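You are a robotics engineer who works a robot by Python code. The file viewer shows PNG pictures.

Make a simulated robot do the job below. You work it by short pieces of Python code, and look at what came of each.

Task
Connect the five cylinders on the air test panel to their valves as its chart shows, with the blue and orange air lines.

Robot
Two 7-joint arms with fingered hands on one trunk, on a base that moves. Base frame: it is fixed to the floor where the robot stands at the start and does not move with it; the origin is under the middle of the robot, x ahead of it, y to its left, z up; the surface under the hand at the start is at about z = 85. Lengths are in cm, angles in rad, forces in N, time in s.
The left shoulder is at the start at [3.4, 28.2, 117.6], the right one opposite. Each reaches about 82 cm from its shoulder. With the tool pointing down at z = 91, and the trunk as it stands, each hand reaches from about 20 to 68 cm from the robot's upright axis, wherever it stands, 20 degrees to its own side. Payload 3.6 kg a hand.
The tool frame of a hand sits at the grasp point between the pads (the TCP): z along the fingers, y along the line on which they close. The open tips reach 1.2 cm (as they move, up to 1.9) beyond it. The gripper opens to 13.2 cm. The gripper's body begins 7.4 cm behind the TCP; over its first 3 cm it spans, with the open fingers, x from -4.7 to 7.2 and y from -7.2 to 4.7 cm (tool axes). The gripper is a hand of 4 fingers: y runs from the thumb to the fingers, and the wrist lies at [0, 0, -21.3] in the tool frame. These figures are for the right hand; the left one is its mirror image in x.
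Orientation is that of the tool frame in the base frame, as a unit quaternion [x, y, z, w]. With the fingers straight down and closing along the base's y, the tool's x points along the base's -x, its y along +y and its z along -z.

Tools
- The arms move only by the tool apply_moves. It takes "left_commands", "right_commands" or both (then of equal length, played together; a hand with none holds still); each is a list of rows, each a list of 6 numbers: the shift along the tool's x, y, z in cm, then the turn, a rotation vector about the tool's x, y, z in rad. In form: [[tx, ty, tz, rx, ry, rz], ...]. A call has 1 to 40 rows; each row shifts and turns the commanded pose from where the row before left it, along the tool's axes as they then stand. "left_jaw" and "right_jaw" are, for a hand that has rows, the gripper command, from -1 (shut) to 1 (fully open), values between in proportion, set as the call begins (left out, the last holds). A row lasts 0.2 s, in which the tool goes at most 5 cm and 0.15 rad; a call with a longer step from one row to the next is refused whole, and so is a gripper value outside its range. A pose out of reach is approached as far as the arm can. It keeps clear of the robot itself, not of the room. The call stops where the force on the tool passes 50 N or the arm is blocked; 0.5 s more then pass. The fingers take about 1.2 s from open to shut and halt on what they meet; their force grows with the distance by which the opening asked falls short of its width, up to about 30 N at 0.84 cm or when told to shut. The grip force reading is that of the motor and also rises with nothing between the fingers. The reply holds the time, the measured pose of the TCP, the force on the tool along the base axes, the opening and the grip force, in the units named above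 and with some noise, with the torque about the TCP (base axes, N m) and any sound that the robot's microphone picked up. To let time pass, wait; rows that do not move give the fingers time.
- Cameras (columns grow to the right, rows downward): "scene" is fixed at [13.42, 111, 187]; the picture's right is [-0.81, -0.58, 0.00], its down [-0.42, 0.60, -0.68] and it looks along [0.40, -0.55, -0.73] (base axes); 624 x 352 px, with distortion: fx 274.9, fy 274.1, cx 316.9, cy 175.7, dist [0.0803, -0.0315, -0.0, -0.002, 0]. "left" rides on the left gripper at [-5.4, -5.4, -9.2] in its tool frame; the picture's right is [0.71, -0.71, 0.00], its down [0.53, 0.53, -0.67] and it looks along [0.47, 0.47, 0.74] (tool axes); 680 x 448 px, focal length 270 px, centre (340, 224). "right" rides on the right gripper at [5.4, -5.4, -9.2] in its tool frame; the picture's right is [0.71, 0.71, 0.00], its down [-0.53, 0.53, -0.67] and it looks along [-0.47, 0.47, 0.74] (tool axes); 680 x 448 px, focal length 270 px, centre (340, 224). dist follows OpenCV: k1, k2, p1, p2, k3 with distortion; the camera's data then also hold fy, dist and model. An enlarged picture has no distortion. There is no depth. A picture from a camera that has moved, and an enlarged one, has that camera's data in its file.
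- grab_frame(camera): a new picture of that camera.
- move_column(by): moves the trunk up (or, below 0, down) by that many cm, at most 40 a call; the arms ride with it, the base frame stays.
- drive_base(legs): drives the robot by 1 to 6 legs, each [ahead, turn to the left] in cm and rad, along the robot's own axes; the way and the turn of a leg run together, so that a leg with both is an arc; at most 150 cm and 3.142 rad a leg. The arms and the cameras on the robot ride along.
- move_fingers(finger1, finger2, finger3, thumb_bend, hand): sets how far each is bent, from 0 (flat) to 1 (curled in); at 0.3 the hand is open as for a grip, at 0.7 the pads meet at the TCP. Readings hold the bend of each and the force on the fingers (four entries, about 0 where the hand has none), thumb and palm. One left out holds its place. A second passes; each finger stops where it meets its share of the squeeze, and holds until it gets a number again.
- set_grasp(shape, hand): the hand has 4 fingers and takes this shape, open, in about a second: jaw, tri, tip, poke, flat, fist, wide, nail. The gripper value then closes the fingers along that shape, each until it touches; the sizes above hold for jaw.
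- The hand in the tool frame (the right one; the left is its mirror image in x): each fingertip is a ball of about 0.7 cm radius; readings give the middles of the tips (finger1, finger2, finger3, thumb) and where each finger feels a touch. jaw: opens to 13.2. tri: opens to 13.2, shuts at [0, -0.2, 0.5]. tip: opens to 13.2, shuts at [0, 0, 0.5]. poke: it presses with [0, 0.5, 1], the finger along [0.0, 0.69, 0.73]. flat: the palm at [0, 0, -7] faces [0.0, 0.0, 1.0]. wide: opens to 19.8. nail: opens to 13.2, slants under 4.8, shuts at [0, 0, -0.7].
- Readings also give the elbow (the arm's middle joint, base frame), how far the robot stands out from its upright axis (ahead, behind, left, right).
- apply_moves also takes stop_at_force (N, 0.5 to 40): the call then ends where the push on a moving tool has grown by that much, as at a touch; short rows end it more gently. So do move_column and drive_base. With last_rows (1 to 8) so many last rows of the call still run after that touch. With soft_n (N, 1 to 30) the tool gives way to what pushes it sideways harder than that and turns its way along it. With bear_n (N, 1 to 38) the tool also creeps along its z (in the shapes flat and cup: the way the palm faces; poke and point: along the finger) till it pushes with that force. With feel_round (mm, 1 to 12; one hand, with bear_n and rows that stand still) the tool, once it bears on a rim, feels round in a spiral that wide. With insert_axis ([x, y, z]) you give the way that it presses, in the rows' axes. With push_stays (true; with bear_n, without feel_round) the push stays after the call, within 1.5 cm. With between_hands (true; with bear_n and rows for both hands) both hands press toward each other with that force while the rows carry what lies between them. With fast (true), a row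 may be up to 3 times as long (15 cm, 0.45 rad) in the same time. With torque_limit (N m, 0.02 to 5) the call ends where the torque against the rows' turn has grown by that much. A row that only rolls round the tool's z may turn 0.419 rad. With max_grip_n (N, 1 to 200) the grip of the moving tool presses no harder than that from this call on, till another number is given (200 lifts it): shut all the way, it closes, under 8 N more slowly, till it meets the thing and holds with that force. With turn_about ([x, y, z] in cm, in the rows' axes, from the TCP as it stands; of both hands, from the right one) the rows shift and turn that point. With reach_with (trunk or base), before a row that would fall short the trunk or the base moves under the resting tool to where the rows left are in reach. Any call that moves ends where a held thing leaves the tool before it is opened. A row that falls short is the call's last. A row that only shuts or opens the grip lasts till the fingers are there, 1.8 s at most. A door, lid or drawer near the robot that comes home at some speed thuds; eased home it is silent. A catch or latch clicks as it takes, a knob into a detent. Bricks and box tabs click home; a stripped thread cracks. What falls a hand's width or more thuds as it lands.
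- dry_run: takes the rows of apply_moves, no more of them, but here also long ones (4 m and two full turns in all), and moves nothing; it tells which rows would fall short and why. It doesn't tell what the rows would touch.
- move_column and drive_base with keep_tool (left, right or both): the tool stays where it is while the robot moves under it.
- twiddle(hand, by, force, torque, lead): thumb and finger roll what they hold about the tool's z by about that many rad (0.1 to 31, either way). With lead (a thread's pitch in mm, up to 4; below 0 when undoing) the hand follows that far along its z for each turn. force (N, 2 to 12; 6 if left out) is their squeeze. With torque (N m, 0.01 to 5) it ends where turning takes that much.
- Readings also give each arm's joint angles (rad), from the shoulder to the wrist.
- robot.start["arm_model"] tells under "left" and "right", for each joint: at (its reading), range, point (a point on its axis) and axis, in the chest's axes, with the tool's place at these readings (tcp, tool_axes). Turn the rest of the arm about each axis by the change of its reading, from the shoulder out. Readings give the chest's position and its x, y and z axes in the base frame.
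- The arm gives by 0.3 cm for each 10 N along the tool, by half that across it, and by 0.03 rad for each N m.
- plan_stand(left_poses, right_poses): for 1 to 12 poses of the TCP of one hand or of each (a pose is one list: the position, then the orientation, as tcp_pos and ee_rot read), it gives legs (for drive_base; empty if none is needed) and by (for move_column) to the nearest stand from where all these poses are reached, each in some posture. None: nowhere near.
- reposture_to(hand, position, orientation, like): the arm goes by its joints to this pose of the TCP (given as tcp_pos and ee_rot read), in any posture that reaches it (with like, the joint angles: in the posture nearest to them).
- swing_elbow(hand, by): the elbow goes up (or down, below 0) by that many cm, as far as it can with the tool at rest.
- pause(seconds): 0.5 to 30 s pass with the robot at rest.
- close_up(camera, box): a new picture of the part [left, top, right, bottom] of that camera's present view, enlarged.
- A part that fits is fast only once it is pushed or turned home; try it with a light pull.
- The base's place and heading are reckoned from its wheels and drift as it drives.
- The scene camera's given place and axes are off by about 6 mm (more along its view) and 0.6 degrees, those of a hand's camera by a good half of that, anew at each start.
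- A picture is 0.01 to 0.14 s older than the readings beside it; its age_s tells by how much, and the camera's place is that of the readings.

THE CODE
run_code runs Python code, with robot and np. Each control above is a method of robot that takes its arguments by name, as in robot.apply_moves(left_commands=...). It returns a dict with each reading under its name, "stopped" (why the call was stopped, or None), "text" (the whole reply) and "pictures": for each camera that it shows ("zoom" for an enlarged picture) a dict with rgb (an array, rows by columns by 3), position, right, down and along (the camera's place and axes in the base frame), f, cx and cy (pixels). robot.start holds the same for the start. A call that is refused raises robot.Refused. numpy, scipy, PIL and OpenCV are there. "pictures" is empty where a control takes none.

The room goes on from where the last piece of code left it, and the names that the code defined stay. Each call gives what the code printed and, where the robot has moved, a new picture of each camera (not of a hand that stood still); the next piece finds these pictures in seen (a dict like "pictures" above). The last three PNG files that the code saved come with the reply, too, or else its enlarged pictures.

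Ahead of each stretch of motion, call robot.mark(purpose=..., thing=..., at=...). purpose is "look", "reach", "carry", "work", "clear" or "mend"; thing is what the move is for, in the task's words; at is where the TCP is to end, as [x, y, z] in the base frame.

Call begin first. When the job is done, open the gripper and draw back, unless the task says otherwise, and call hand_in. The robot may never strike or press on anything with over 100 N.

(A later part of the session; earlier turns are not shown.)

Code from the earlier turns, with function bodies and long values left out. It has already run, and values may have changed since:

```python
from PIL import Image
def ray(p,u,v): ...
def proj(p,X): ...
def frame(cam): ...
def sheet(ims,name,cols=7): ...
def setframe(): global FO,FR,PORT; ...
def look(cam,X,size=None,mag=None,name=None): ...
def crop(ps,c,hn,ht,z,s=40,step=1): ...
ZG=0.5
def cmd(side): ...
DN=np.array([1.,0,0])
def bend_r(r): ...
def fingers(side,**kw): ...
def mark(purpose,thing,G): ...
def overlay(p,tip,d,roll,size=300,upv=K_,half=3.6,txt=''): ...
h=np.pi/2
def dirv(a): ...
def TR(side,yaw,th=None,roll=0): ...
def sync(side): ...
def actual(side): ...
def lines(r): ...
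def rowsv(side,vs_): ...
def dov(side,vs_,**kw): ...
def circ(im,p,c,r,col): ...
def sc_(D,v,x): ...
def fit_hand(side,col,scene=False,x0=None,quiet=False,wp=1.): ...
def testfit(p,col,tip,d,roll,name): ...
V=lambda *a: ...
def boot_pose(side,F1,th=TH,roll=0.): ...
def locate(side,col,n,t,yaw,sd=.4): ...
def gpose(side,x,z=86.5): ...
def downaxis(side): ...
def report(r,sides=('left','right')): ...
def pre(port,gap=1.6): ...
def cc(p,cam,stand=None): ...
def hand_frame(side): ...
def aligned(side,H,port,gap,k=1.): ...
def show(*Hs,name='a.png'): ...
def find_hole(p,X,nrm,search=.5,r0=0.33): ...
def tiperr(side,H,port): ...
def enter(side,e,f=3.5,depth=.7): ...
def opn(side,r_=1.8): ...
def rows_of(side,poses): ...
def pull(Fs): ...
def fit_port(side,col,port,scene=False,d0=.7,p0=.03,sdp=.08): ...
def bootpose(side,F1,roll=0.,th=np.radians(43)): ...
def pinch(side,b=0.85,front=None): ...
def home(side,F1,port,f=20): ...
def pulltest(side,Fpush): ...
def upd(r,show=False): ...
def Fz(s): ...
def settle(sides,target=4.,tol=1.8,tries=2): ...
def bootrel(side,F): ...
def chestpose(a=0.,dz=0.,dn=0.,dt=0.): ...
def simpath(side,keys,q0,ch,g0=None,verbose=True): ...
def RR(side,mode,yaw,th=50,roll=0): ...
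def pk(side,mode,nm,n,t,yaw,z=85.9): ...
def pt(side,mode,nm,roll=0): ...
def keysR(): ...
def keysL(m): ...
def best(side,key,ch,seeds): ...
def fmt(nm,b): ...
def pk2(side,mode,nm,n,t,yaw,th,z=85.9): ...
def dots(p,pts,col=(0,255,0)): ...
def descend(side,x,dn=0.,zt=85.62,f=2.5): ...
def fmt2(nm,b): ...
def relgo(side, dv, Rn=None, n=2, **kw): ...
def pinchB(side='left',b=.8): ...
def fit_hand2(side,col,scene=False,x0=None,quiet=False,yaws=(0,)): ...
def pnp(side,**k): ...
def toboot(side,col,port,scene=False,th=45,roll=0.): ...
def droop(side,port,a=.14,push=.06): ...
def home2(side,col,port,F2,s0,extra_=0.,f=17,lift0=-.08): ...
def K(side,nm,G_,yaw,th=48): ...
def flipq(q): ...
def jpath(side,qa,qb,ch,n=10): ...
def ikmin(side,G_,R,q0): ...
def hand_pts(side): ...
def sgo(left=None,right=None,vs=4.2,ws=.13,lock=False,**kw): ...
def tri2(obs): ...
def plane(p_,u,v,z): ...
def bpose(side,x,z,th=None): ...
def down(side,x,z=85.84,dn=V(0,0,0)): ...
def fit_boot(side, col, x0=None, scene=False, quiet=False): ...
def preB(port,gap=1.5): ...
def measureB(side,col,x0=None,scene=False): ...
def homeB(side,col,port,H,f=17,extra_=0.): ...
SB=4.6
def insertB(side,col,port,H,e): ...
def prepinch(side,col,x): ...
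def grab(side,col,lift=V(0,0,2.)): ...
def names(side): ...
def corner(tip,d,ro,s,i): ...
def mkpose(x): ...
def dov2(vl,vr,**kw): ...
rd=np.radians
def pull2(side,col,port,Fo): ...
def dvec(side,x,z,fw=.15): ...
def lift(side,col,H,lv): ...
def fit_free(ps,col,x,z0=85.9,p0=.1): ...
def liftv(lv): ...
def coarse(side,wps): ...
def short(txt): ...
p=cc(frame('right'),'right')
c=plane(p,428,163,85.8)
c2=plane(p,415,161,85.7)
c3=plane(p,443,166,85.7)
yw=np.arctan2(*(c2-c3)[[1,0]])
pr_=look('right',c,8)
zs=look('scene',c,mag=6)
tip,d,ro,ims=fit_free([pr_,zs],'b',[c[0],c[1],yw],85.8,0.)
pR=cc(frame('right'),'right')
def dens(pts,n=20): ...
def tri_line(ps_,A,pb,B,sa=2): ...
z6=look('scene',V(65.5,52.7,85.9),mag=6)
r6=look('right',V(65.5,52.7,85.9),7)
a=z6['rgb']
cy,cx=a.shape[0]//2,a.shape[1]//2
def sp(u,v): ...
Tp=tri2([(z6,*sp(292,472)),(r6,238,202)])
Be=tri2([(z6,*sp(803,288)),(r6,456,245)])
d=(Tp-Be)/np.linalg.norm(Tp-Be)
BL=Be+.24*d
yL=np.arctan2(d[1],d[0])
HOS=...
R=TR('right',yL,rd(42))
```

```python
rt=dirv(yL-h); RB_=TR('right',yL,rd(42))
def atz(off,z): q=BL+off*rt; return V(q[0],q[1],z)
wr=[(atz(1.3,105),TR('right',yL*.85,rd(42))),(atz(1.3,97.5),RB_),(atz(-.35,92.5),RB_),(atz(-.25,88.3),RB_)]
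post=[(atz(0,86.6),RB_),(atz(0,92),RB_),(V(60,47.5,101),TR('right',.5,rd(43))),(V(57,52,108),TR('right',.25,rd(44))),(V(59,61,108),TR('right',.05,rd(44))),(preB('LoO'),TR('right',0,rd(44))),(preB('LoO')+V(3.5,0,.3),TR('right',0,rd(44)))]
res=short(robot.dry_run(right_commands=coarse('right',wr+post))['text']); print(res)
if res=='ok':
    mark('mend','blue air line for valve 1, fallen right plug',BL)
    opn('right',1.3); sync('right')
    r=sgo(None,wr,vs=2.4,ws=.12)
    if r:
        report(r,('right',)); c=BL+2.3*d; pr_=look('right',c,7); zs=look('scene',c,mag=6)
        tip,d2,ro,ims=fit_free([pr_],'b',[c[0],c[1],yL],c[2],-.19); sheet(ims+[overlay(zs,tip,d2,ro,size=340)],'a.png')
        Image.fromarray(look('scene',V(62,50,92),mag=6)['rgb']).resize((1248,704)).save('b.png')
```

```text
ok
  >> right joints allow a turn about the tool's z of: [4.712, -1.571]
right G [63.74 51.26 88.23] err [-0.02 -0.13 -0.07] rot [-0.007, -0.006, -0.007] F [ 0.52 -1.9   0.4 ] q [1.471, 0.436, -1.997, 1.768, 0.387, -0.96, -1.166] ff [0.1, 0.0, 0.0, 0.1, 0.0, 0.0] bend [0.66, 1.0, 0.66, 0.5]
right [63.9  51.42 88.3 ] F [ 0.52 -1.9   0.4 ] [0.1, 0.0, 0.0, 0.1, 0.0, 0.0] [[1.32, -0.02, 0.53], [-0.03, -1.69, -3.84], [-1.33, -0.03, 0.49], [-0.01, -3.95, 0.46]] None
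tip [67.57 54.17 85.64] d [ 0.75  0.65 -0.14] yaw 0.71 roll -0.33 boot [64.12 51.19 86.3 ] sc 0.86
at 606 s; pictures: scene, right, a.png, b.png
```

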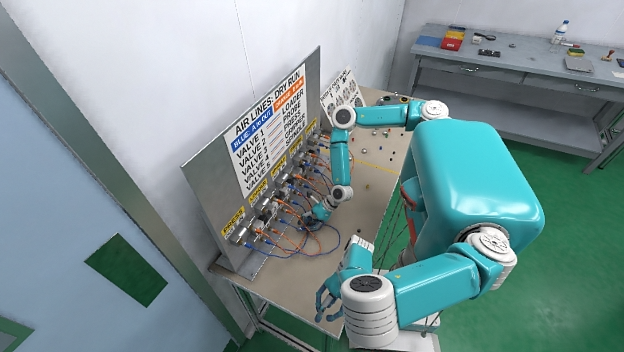

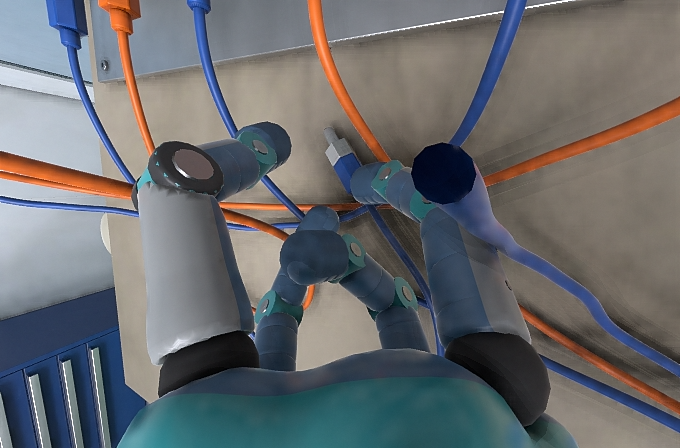

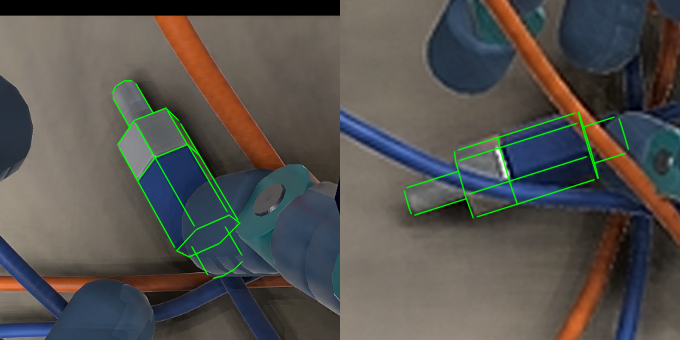

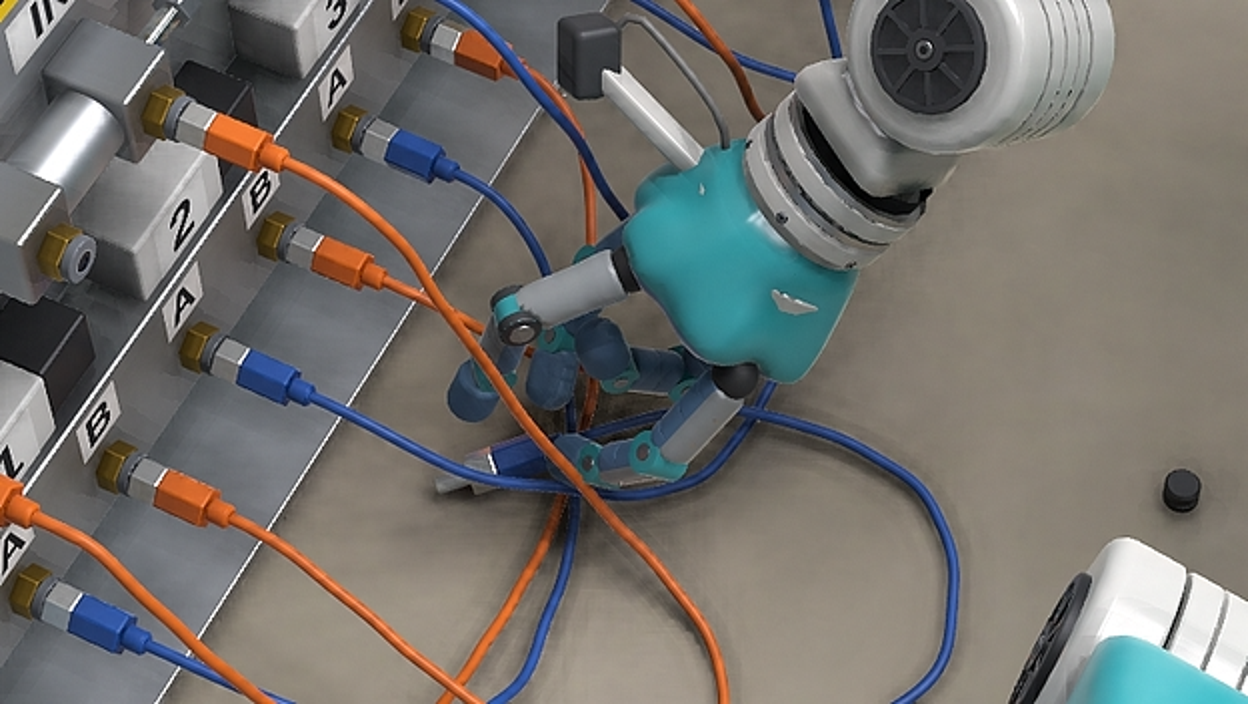

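```python
e=V(64.12,51.22,86.2)+.08*dirv(.72)-actual('right')[0]; print(e)
r,F,mv=dov('right',[V(e[0],e[1],e[2]*.35),V(0,0,e[2]*.35),V(0,0,e[2]*.2),V(0,0,e[2]*.1),V(0,0,0),V(0,0,0)])
def relook(c,p0):
    pr_=look('right',c,7); zs=look('scene',c,mag=6)
    t1,d1,ro1,i1=fit_free([pr_],'b',[c[0],c[1],.72],c[2],p0); t2,d2,ro2,i2=fit_free([pr_,zs],'b',[c[0],c[1],.72],c[2],p0); sheet(i1+i2,'a.png')
    g=actual('right')[0]
    for t_,d_ in ((t1,d1),(t2,d2)): e=t_-SB*d_-g; print(g,'fwd %.2f left %.2f up %.2f'%(e@dirv(.72),e@dirv(.72+h),e[2]))
    return t1,d1,t2,d2
o=relook(V(65.85,52.7,85.95),-.12)
```

```text
[ 0.28 -0.15 -2.1 ]
right moved [ 0.26 -0.33 -2.03] F [0.9  0.52 2.45] ff [0.0, 0.1, 0.1, 0.1, 0.0, 0.1] | 
tip [67.89 54.05 85.52] d [ 0.74  0.67 -0.06] yaw 0.74 roll -0.04 boot [64.5  50.96 85.81] sc 0.98
tip [67.88 54.02 85.56] d [ 0.73  0.68 -0.07] yaw 0.74 roll -0.04 boot [64.51 50.91 85.89] sc 1.43
[64.17 51.09 86.27] fwd 0.17 left -0.32 up -0.46
[64.17 51.09 86.27] fwd 0.14 left -0.36 up -0.38
at 607 s; pictures: scene, right, a.png
```

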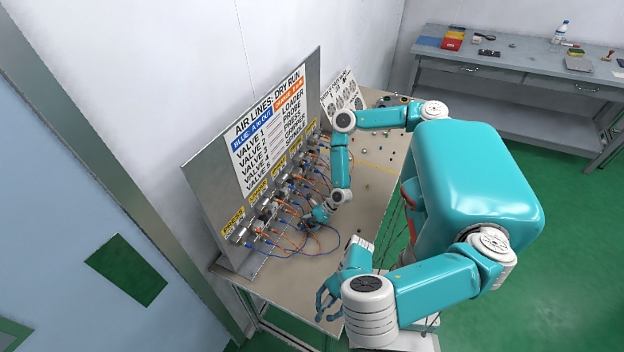

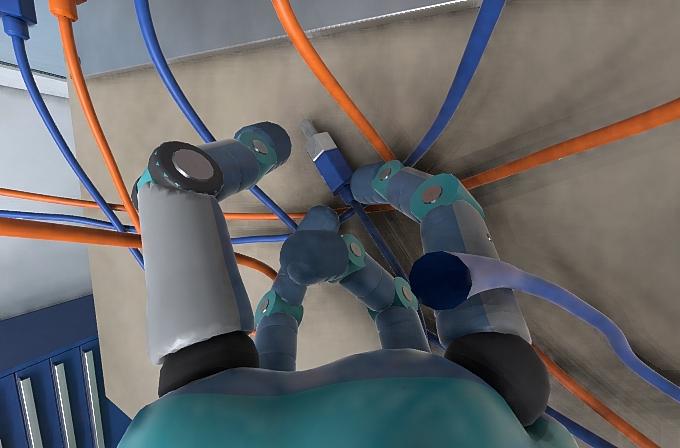

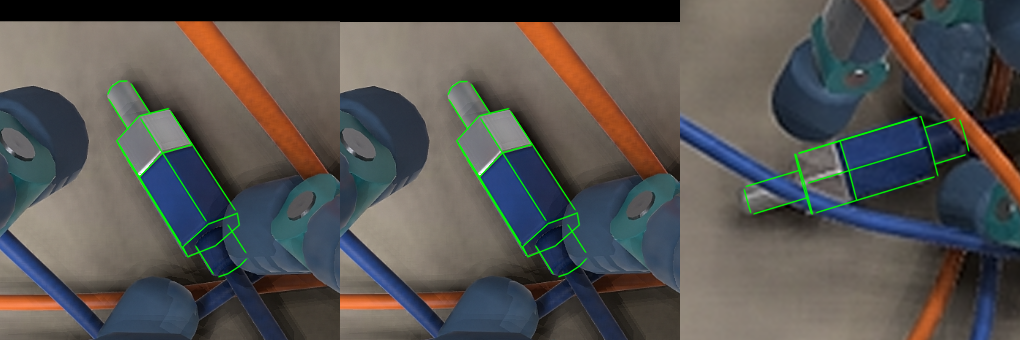

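```python
sh=.3*dirv(.73)-.33*dirv(.73+h)
r,F,mv=dov('right',[sh+V(0,0,0),V(0,0,-.18),V(0,0,-.14),V(0,0,0),V(0,0,0)]); print(r.get('right_touch'))
o=relook(V(66.2,52.5,85.75),-.06)
```

```text
right moved [ 0.46  0.09 -0.12] F [-0.64  0.17  4.09] ff [0.1, 0.1, 0.0, 0.0, 0.0, 0.1] | 
None
tip [68.25 54.04 85.66] d [ 0.76  0.65 -0.04] yaw 0.71 roll -0.03 boot [64.77 51.04 85.83] sc 1.02
tip [68.24 54.01 85.71] d [ 0.75  0.66 -0.05] yaw 0.72 roll -0.03 boot [64.78 50.99 85.92] sc 1.58
[64.62 51.18 86.15] fwd 0.02 left -0.20 up -0.32
[64.62 51.18 86.15] fwd -0.01 left -0.24 up -0.22
at 608 s; pictures: scene, right, a.png
```

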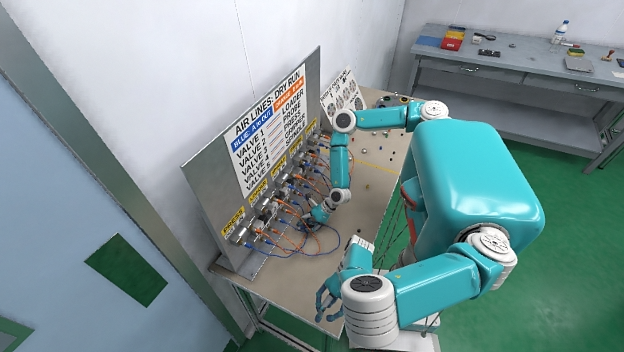

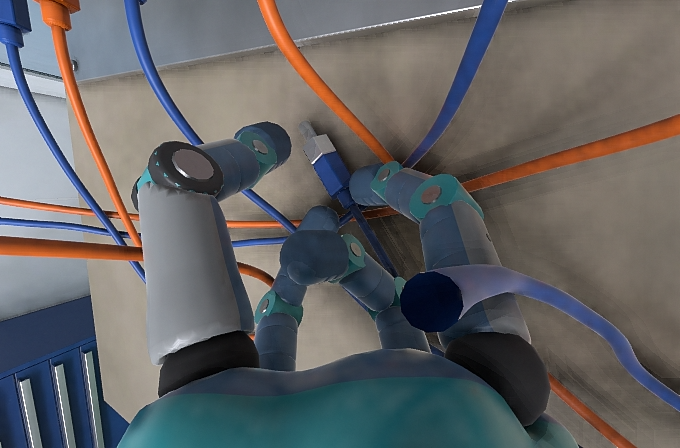

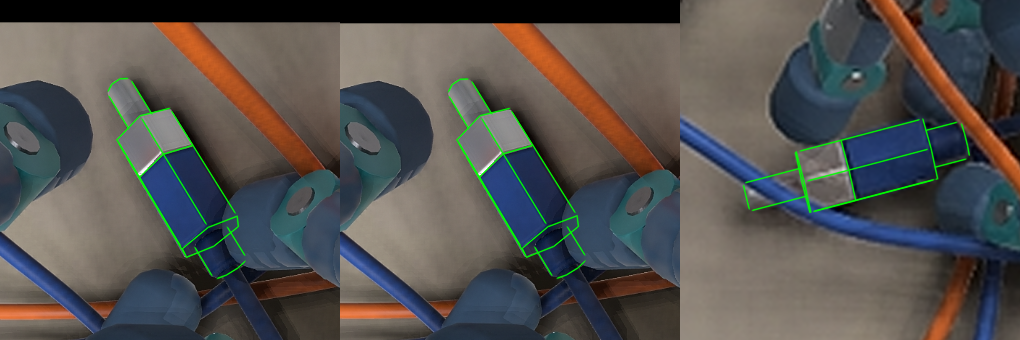

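```python
r,F,mv=dov('right',[.1*dirv(.72)-.15*dirv(.72+h),V(0,0,0)])
P=pinch('right',.735); HR=fit_boot('right','b',x0=[0,-.2,0.05,0,0],scene=True); show(HR)
```

```text
right moved [ 0.18 -0.07 -0.11] F [-1.5   0.12  4.7 ] ff [0.0, 0.0, 0.0, 0.0, 0.1, 0.1] | 
right pinch tips [[0.92, 0.1, 0.51], [-1.0, 0.05, 0.58]] ff [6.5, 0.0, 6.6, 0.1, 0.1, 0.1] touch [[0.4, -0.15, 0.79], [-0.48, -0.03, 0.8]] F [0.16 0.38 3.5 ] 
right boot grip [0.146, -0.123, 0.085, -0.028, -0.005, -0.119] lat exp 0.04 sc 1.44 tip(f,l,u) [ 4.73 -0.14  0.27] tip [68.28 54.19 85.66] d [ 0.75  0.66 -0.02]
at 610 s; pictures: scene, a.png
```

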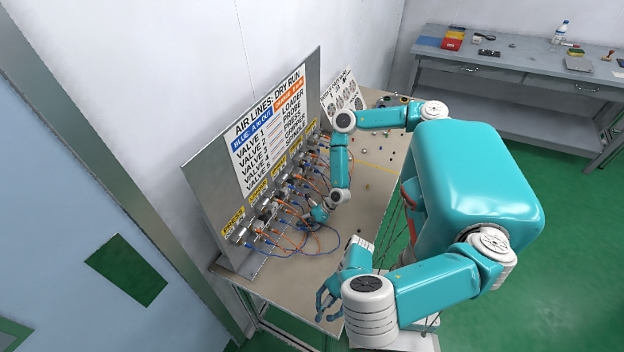

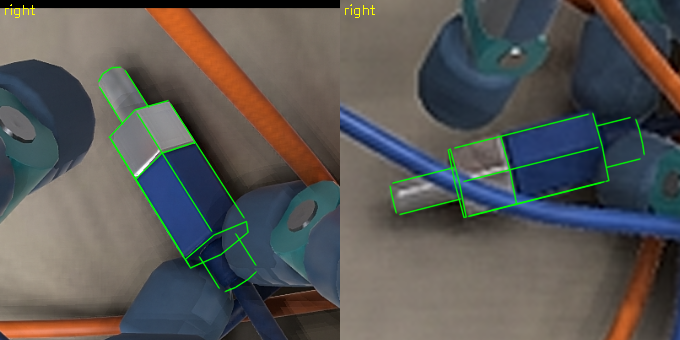

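```python
mark('carry','blue air line for valve 1, right plug',cmd('right')[0]+V(-.2,0,2.2))
r,F,mv=dov('right',[V(0,0,.3),V(0,0,.5),V(-.1,0,.7),V(-.1,0,.7)]); print(r.get('right_touch'),r['right_fingertips'])
if not r['stopped']:
    sync('right'); HR=fit_boot('right','b',x0=HR['x'],scene=True); show(HR)
Image.fromarray(look('scene',V(62,50,92),mag=6)['rgb']).resize((1248,704)).save('b.png')
```

```text
right moved [-0.16 -0.12  2.03] F [ 0.32 -0.55 -0.6 ] ff [6.5, 0.0, 6.5, 0.0, 0.0, 0.0] | 
[[0.43, -0.12, 0.78], None, [-0.52, 0.03, 0.74], None] [[0.92, 0.1, 0.51], [-0.03, -1.69, -3.84], [-1.0, 0.05, 0.58], [-0.01, -3.95, 0.46]]
right boot grip [0.009, -0.215, 0.152, -0.027, 0.001, 0.043] lat exp 0.04 sc 1.28 tip(f,l,u) [4.56 0.05 0.48] tip [68.11 54.09 87.97] d [0.75 0.66 0.04]
at 611 s; pictures: scene, right, a.png, b.png
```

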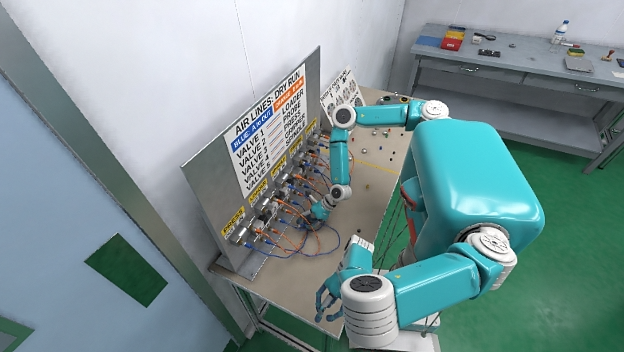

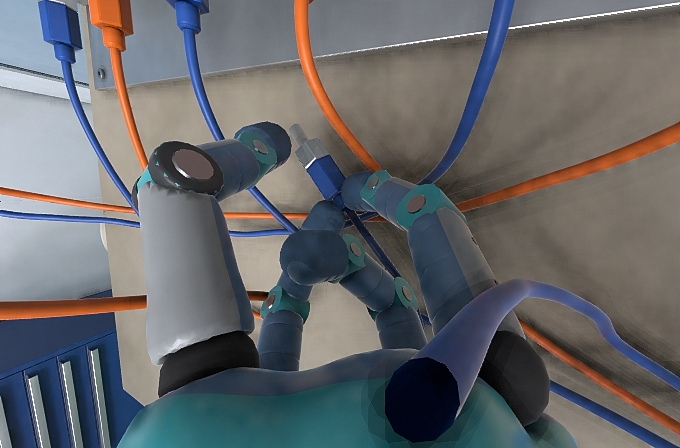

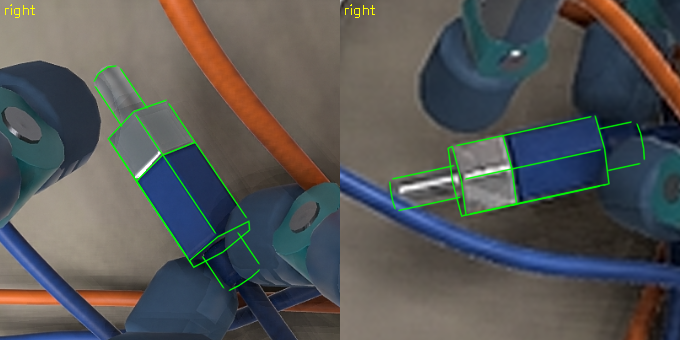

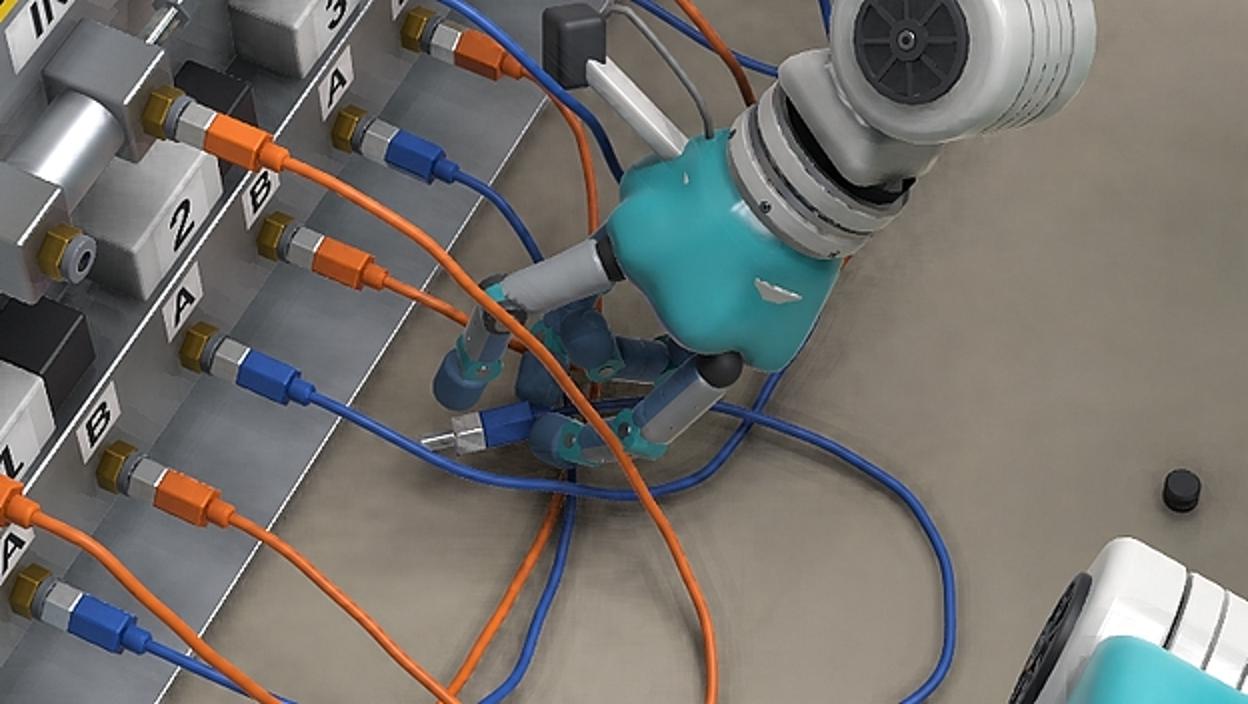

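```python
wr=[(V(63.3,49.8,92.5),TR('right',.65,rd(42))),(V(59.5,47.3,99),TR('right',.45,rd(42))),(V(57.3,49,106),TR('right',.25,rd(42))),(V(58.8,57,108),TR('right',.1,rd(41))),(V(63.5,61.3,106.8),TR('right',.02,rd(40))),(preB('LoO'),TR('right',0,rd(39)))]
mark('carry','blue air line plug to LOADER OUT',preB('LoO'))
r=sgo(None,wr,vs=2.2,ws=.08)
if r and not r['stopped']:
    print(r.get('right_touch')); HR=measureB('right','b',HR['x']); show(HR)
z=look('scene',V(62,57,94),mag=4); Image.fromarray(z['rgb']).save('c.png')
```

```text
>> right joints allow a turn about the tool's z of: [4.712, -1.745]
right G [ 68.3   61.68 104.75] err [-0.19  0.07  0.02] rot [0.005, 0.0, 0.007] F [-0.3   0.04  0.4 ] q [1.738, 0.093, -1.628, 1.122, 1.14, -1.403, -1.29] ff [6.1, 0.0, 6.0, 0.0, 0.0, 0.0] bend [0.7, 1.0, 0.69, 0.5]
[[0.41, 0.02, 0.88], None, [-0.49, 0.01, 0.77], None]
right pnp [('LoO', 0.85)] off [ 0.03 -0.16 -0.02] cost 1.1
right boot grip [0.101, -0.354, 0.36, -0.045, 0.005, 0.061] lat exp 0.06 sc 0.80 tip(f,l,u) [4.41 0.08 1.27] tip [ 72.98  61.69 105.39] d [0.98 0.01 0.2 ]
at 616 s; pictures: scene, right, a.png, c.png
```

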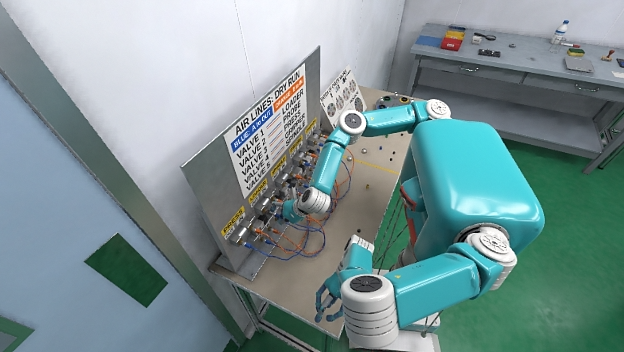

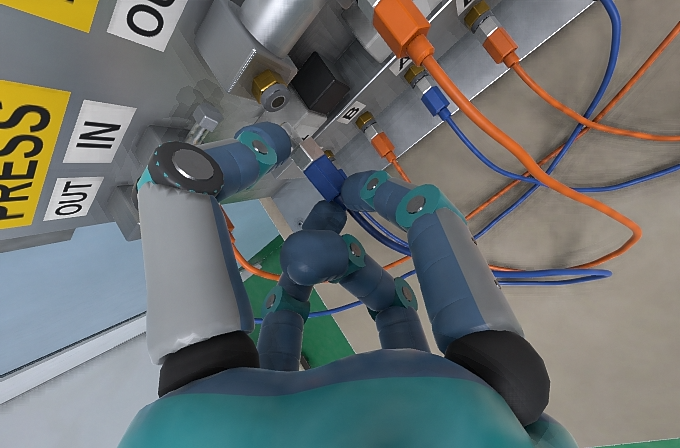

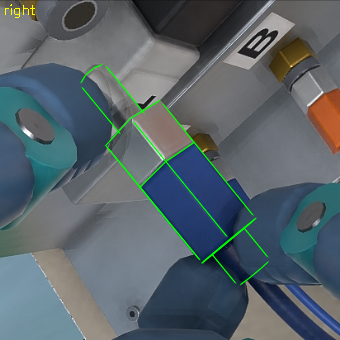

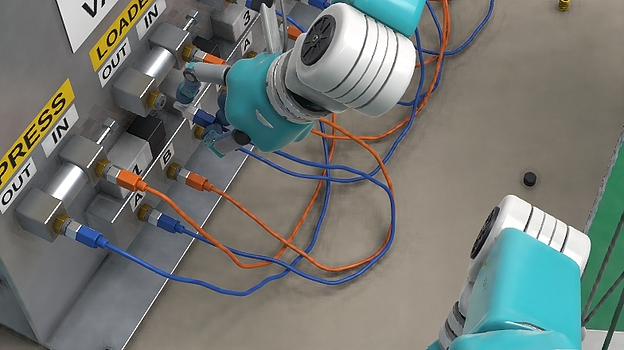

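```python
aR=aligned('right',HR,'LoO',.45,k=.85)
res=short(robot.dry_run(right_commands=coarse('right',[aR,(aR[0]+V(3,0,.4),aR[1])]))['text']); print(res,aR[0],np.degrees(np.arccos(-aR[1][2,2])))
if res=='ok':
    fingers('right',thumb_bend=bend_r(4.9))
    r=sgo(None,[aR],vs=1.0,ws=.05)
    HR=measureB('right','b',HR['x']); HRs=measureB('right','b',HR['x'],scene=True); show(HR,HRs)
    eR=tiperr('right',HR,'LoO'); eRs=tiperr('right',HRs,'LoO'); print(eR,eRs)
```

```text
ok [ 69.43  61.7  104.83] 29.107840504635316
right [0.7, 1.0, 0.69, 0.43] [[0.7, -0.04, 0.5], [-0.03, -1.69, -3.84], [-0.87, 0.02, 0.59], [0.04, -4.84, 0.46]] [6.2, 0.1, 6.0, 0.1, 0.0, 0.0] F [-0.08  0.11 -0.6 ] None
  >> right joints allow a turn about the tool's z of: [4.712, -1.396]
right G [ 69.23  61.61 104.81] err [-0.21 -0.08 -0.02] rot [-0.003, -0.004, -0.007] F [-0.74 -0.19 -0.3 ] q [1.707, 0.099, -1.541, 0.979, 1.267, -1.389, -1.471] ff [6.1, 0.0, 5.9, 0.0, 0.0, 0.1] bend [0.7, 1.0, 0.69, 0.43]
right pnp [('LoO', 0.61)] off [ 0.07 -0.11 -0.01] cost 0.8
right boot grip [0.092, -0.332, 0.376, -0.033, 0.013, 0.04] lat exp 0.07 sc 0.91 tip(f,l,u) [4.37 0.1  1.36] tip [ 73.91  61.56 104.78] d [1.   0.   0.05]
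right pnp [('LoO', 0.61)] off [ 0.07 -0.11 -0.01] cost 0.8
right boot grip [0.123, -0.376, 0.378, -0.025, 0.015, 0.06] lat exp 0.07 sc 1.62 tip(f,l,u) [4.4  0.13 1.32] tip [ 73.92  61.58 104.74] d [1.   0.01 0.05]
[ 0.58  0.05 -0.2 ] [ 0.57  0.02 -0.16]
at 618 s; pictures: scene, right, a.png
```

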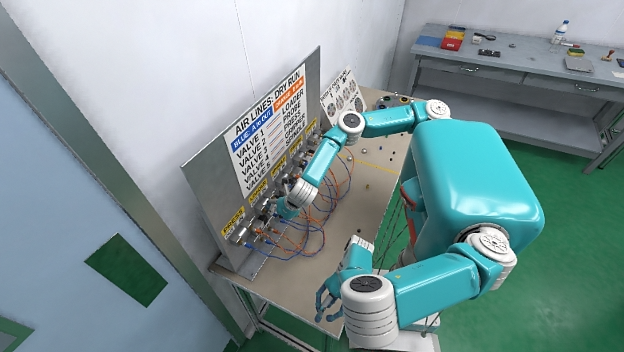

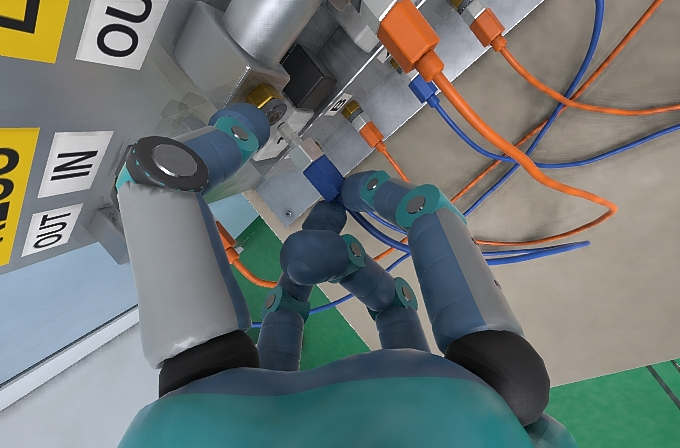

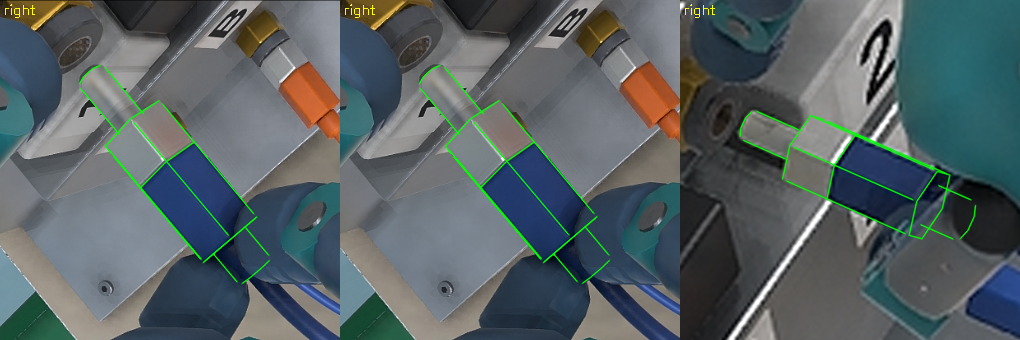

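```python
H2R=insertB('right','b','LoO',HR,V(.57,.03,-.17)); HRs=measureB('right','b',H2R['x'],scene=True); print(-tiperr('right',HRs,'LoO')); show(H2R,HRs)
```

```text
right moved [ 1.08 -0.05 -0.26] F [-1.01 -0.66 -0.6 ] ff [6.5, 0.0, 6.5, 0.1, 0.0, 0.0] | stopped in row 7 (right hand): the force on the tool changed by as much as was asked; the commanded pose now lies on the row's line, as far along as t
  depth by travel 0.51 [[0.39, 0.0, 0.86], [-0.51, -0.06, 0.94]]
right pnp: no holes
right boot grip [0.098, -0.423, 0.348, -0.037, 0.026, 0.073] lat exp 0.07 sc 0.82 tip(f,l,u) [4.42 0.2  1.14] tip [ 74.9   61.71 104.32] d [1.   0.02 0.02]
tip rel. port [ 0.4   0.1  -0.26]
right pnp: no holes
right boot grip [0.052, -0.324, 0.374, -0.031, 0.014, 0.021] lat exp 0.07 sc 1.47 tip(f,l,u) [4.33 0.09 1.36] tip [ 74.88  61.6  104.55] d [1.   0.01 0.05]
[ 0.39 -0.01 -0.03]
at 620 s; pictures: scene, right, a.png
```

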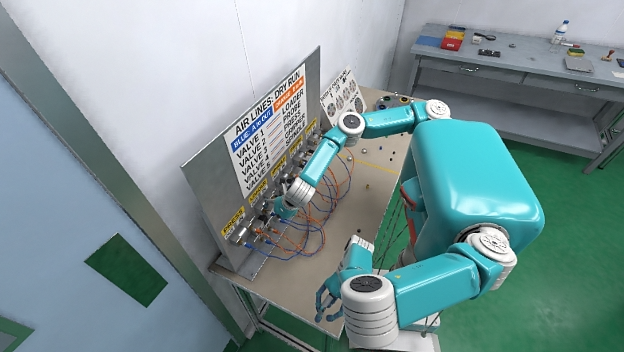

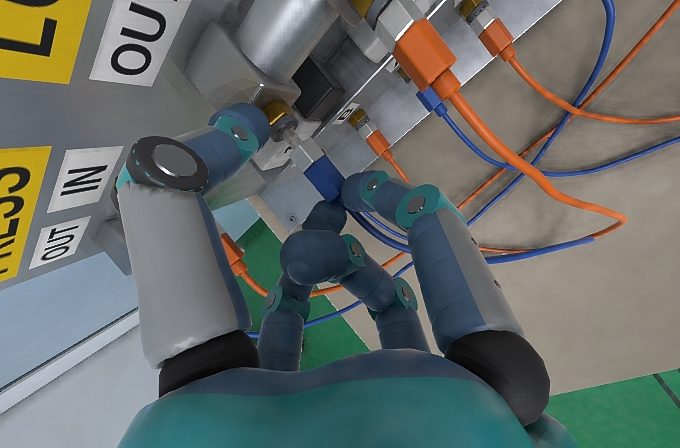

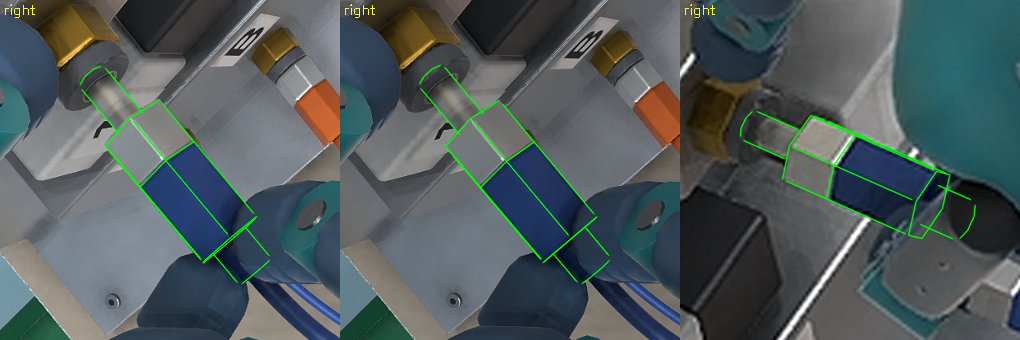

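```python
r,FoR,F3=homeB('right','b','LoO',HRs,f=20,extra_=.4); print([l for l in r['text'].split('\n') if 'heard' in l or 'stopped' in l])
F3s=fit_port('right','b','LoO',scene=True,d0=1.2,p0=0,sdp=.04); show(F3s)
p=look('right',PORT['LoO']-DN*1.0,4.5); Image.fromarray(p['rgb']).resize((1020,672)).save('b.png')
```

```text
right moved [1.14 0.26 0.13] F [-12.7   -1.73   1.9 ] ff [13.4, 0.1, 10.1, 0.0, 0.0, 0.0] | heard: snap
   [[0.59, -0.09, 0.88], [-0.5, -0.29, 0.93]] [[0.7, -0.04, 0.5], [-0.87, 0.02, 0.59]]
right pnp: no holes
LoO depth 1.32 pitch 0.002 yaw -0.031 roll -0.15 off [ 0.01 -0.01] sc 0.72 boot [-3.18  0.15 -0.02]
['heard: snap']
LoO depth 1.30 pitch 0.000 yaw -0.032 roll -0.15 off [-0.    0.01] sc 1.17 boot [-3.19  0.14  0.01]
at 622 s; pictures: scene, right, a.png, b.png
```

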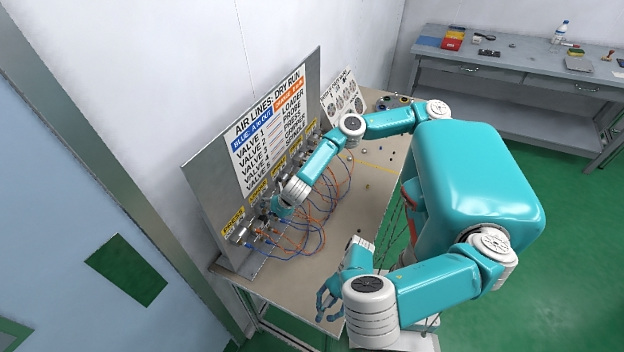

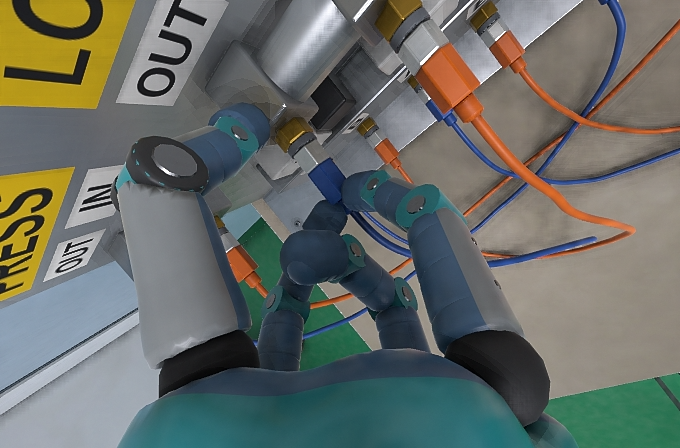

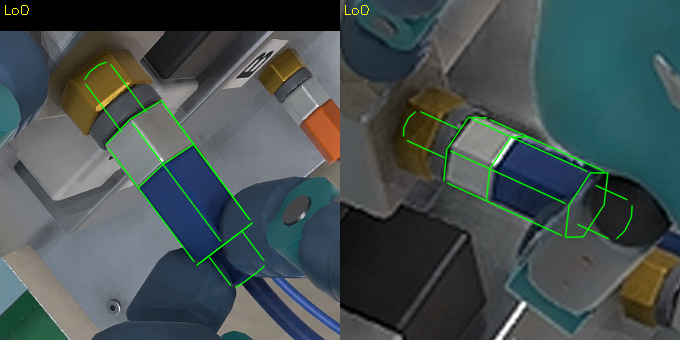

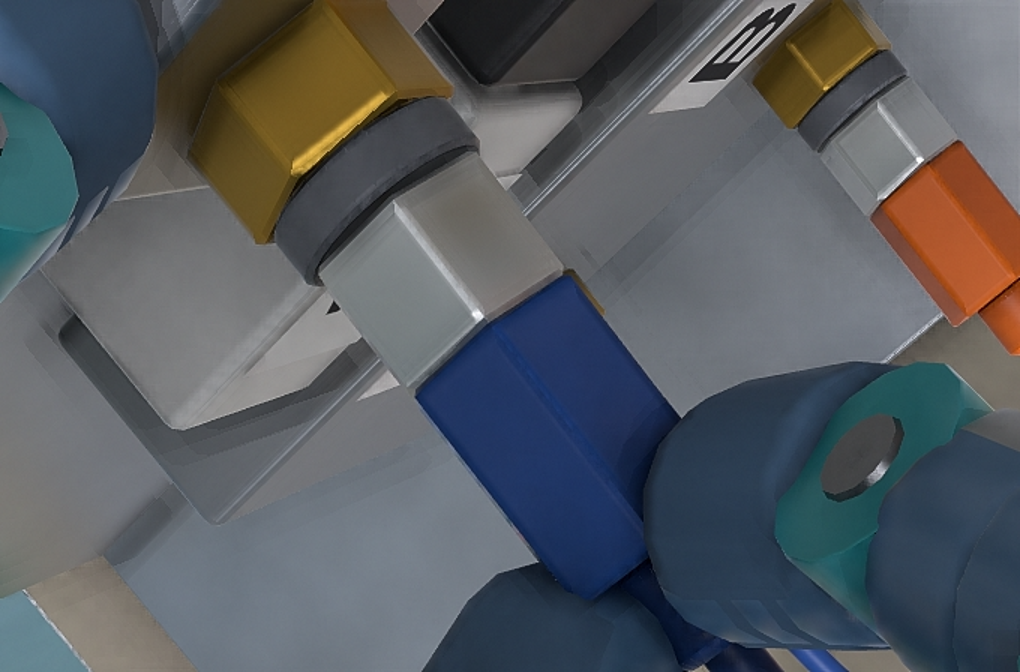

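```python
fp,F4=pull2('right','b','LoO',FoR*.8); show(F4)
if F4['depth']>1.12:
    mark('clear','blue air line of valve 1, right plug',V(54,40,114)); opn('right',1.8); sync('right'); gr,Rr=cmd('right')
    wr=[(gr+V(-2,0,3.5),Rr),(V(62,54,113),TR('right',-.15,rd(33))),(V(54,40,114),TR('right',-.4,rd(36)))]
    r=sgo(None,wr,vs=3.2,ws=.1)
    if r: report(r)
    z=look('scene',V(66,45,98),mag=2.6); Image.fromarray(z['rgb']).resize((1248,704)).save('c.png')
```

```text
right moved [-0.33 -0.27 -0.12] F [1.77 1.35 1.25] ff [6.8, 0.0, 8.3, 0.0, 0.0, 0.0] | 
right pnp: no holes
LoO depth 1.14 pitch 0.045 yaw 0.011 roll -0.04 off [-0. -0.] sc 0.82 boot [-3.36 -0.06 -0.21]
  >> right joints allow a turn about the tool's z of: [3.491, -2.443]
right G [ 53.99  40.04 114.02] err [-0.01  0.04  0.02] rot [0.004, -0.001, -0.0] F [-0.05  0.31  0.2 ] q [2.047, 0.546, -1.588, 2.152, 1.639, -1.691, -0.419] ff [0.0, 0.0, 0.0, 0.1, 0.0, 0.1] bend [0.63, 1.0, 0.63, 0.44]
left [41.54 82.61 99.83] F [-0.77  0.93 -0.1 ] [0.1, 0.0, 0.1, 0.0, 0.0, 0.0] [[-1.5, 0.01, 0.45], [-0.02, -1.59, -3.92], [1.52, 0.0, 0.48], [0.02, -4.04, 0.58]] None
right [ 53.89  40.   114.01] F [-0.05  0.31  0.2 ] [0.0, 0.0, 0.0, 0.1, 0.0, 0.1] [[1.99, -0.02, 0.53], [-0.03, -1.69, -3.84], [-1.98, -0.04, 0.46], [0.02, -4.97, 0.51]] None
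at 627 s; pictures: scene, right, a.png, c.png
```

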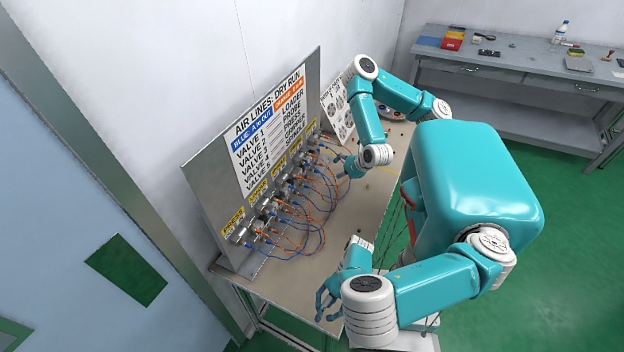

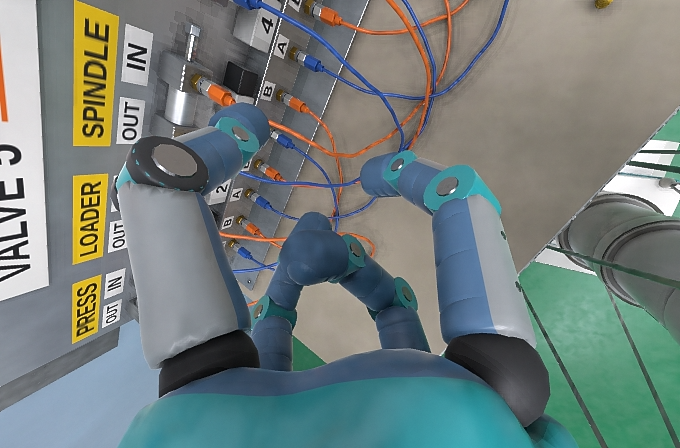

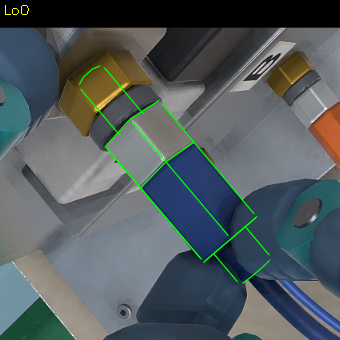

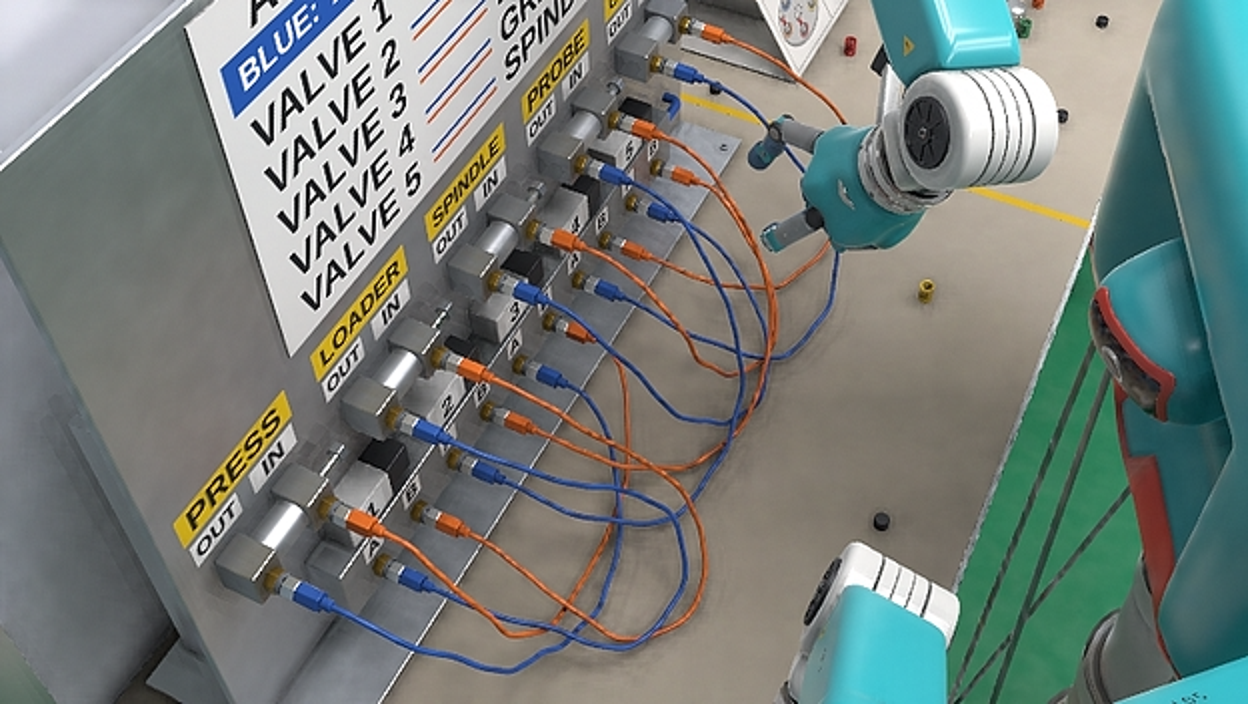

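```python
print({k:np.round(v,1).tolist() for k,v in PORT.items()})
print(DN)
r=robot.grab_frame(camera='scene')
from PIL import Image
im=Image.fromarray(r['pictures']['scene']['rgb'])
im=im.resize((im.width*2,im.height*2),Image.LANCZOS)
im.save('final_scene.png')
```

```text
{'5B': [74.5, 19.4, 92.1], '5A': [74.5, 24.6, 92.1], '4B': [74.5, 29.9, 92.1], '4A': [74.5, 35.1, 92.1], '3B': [74.5, 40.4, 92.1], '3A': [74.5, 45.6, 92.1], '2B': [74.5, 50.9, 92.1], '2A': [74.5, 56.1, 92.1], '1B': [74.5, 61.4, 92.1], '1A': [74.5, 66.6, 92.1], 'GrI': [74.5, 13.0, 104.6], 'GrO': [74.5, 19.0, 104.6], 'PrI': [74.5, 27.2, 104.6], 'PrO': [74.5, 33.2, 104.6], 'SpI': [74.5, 41.4, 104.6], 'SpO': [74.5, 47.4, 104.6], 'LoI': [74.5, 55.6, 104.6], 'LoO': [74.5, 61.6, 104.6], 'PsI': [74.5, 69.8, 104.6], 'PsO': [74.5, 75.8, 104.6]}
[1. 0. 0.]
at 627 s; pictures: final_scene.png
```

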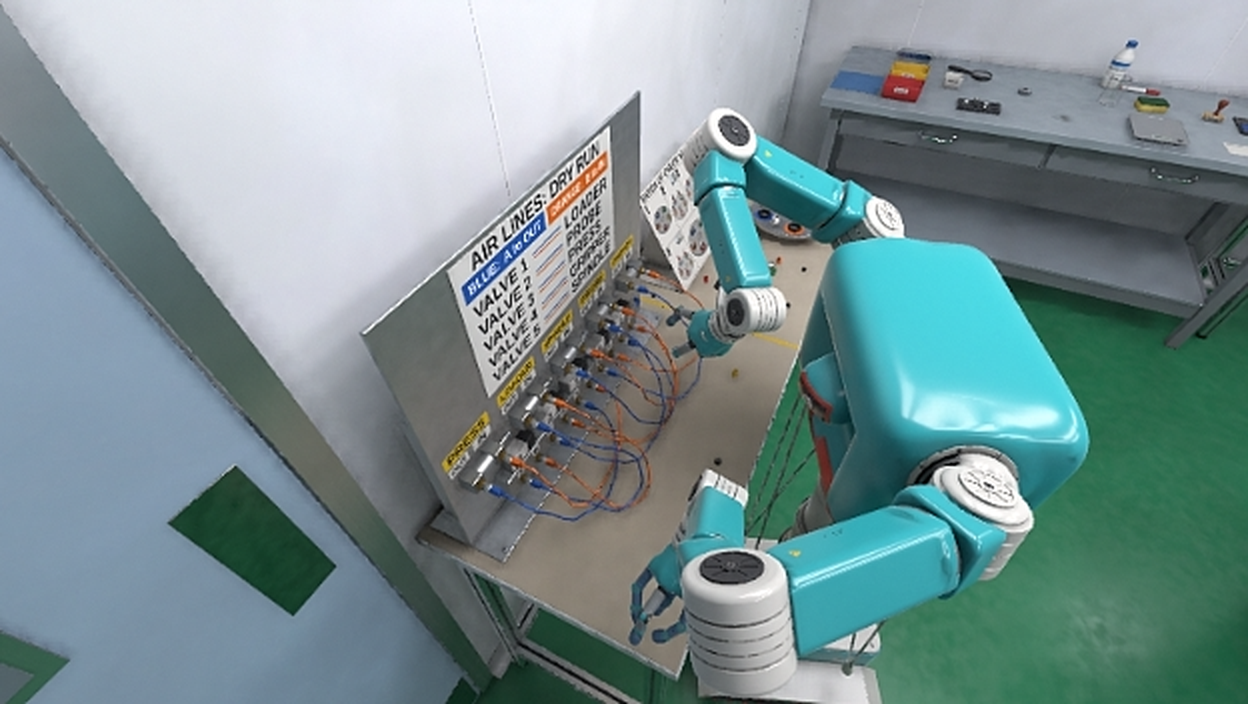

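```python
from PIL import ImageDraw
def tile(k,half=2.6):
    f=look('scene',PORT[k]-DN*1.5,mag=6,name='tmp_z.png')
    uv=proj(f,PORT[k]-DN*1.5)
    dist=(PORT[k]-f['position'])@f['along']
    s=half*f['f']/dist
    im=Image.fromarray(f['rgb']).crop((int(uv[0]-s*1.4),int(uv[1]-s*1.4),int(uv[0]+s*1.4),int(uv[1]+s*1.4))).resize((300,300),Image.LANCZOS)
    ImageDraw.Draw(im).text((4,4),k,fill=(255,255,0))
    return im
def sheet(keys,name):
    S=Image.new('RGB',(1500,600))
    for i,k in enumerate(keys):
        S.paste(tile(k),((i//2)*300,(i%2)*300))
    S.save(name)
sheet(['PsO','PsI','LoO','LoI','SpO','SpI','PrO','PrI','GrO','GrI'],'s_top.png')
sheet(['1A','1B','2A','2B','3A','3B','4A','4B','5A','5B'],'s_bot.png')
f=look('scene',np.array([70,45,98.]),mag=3,name='s_all.png')
import os
Image.open('s_top.png').save('s_top2.png'); Image.open('s_bot.png').save('s_bot2.png')
Image.fromarray(f['rgb']).resize((f['rgb'].shape[1]*2,f['rgb'].shape[0]*2),Image.LANCZOS).save('s_all2.png')
```

```text
at 627 s; pictures: s_top2.png, s_bot2.png, s_all2.png
```

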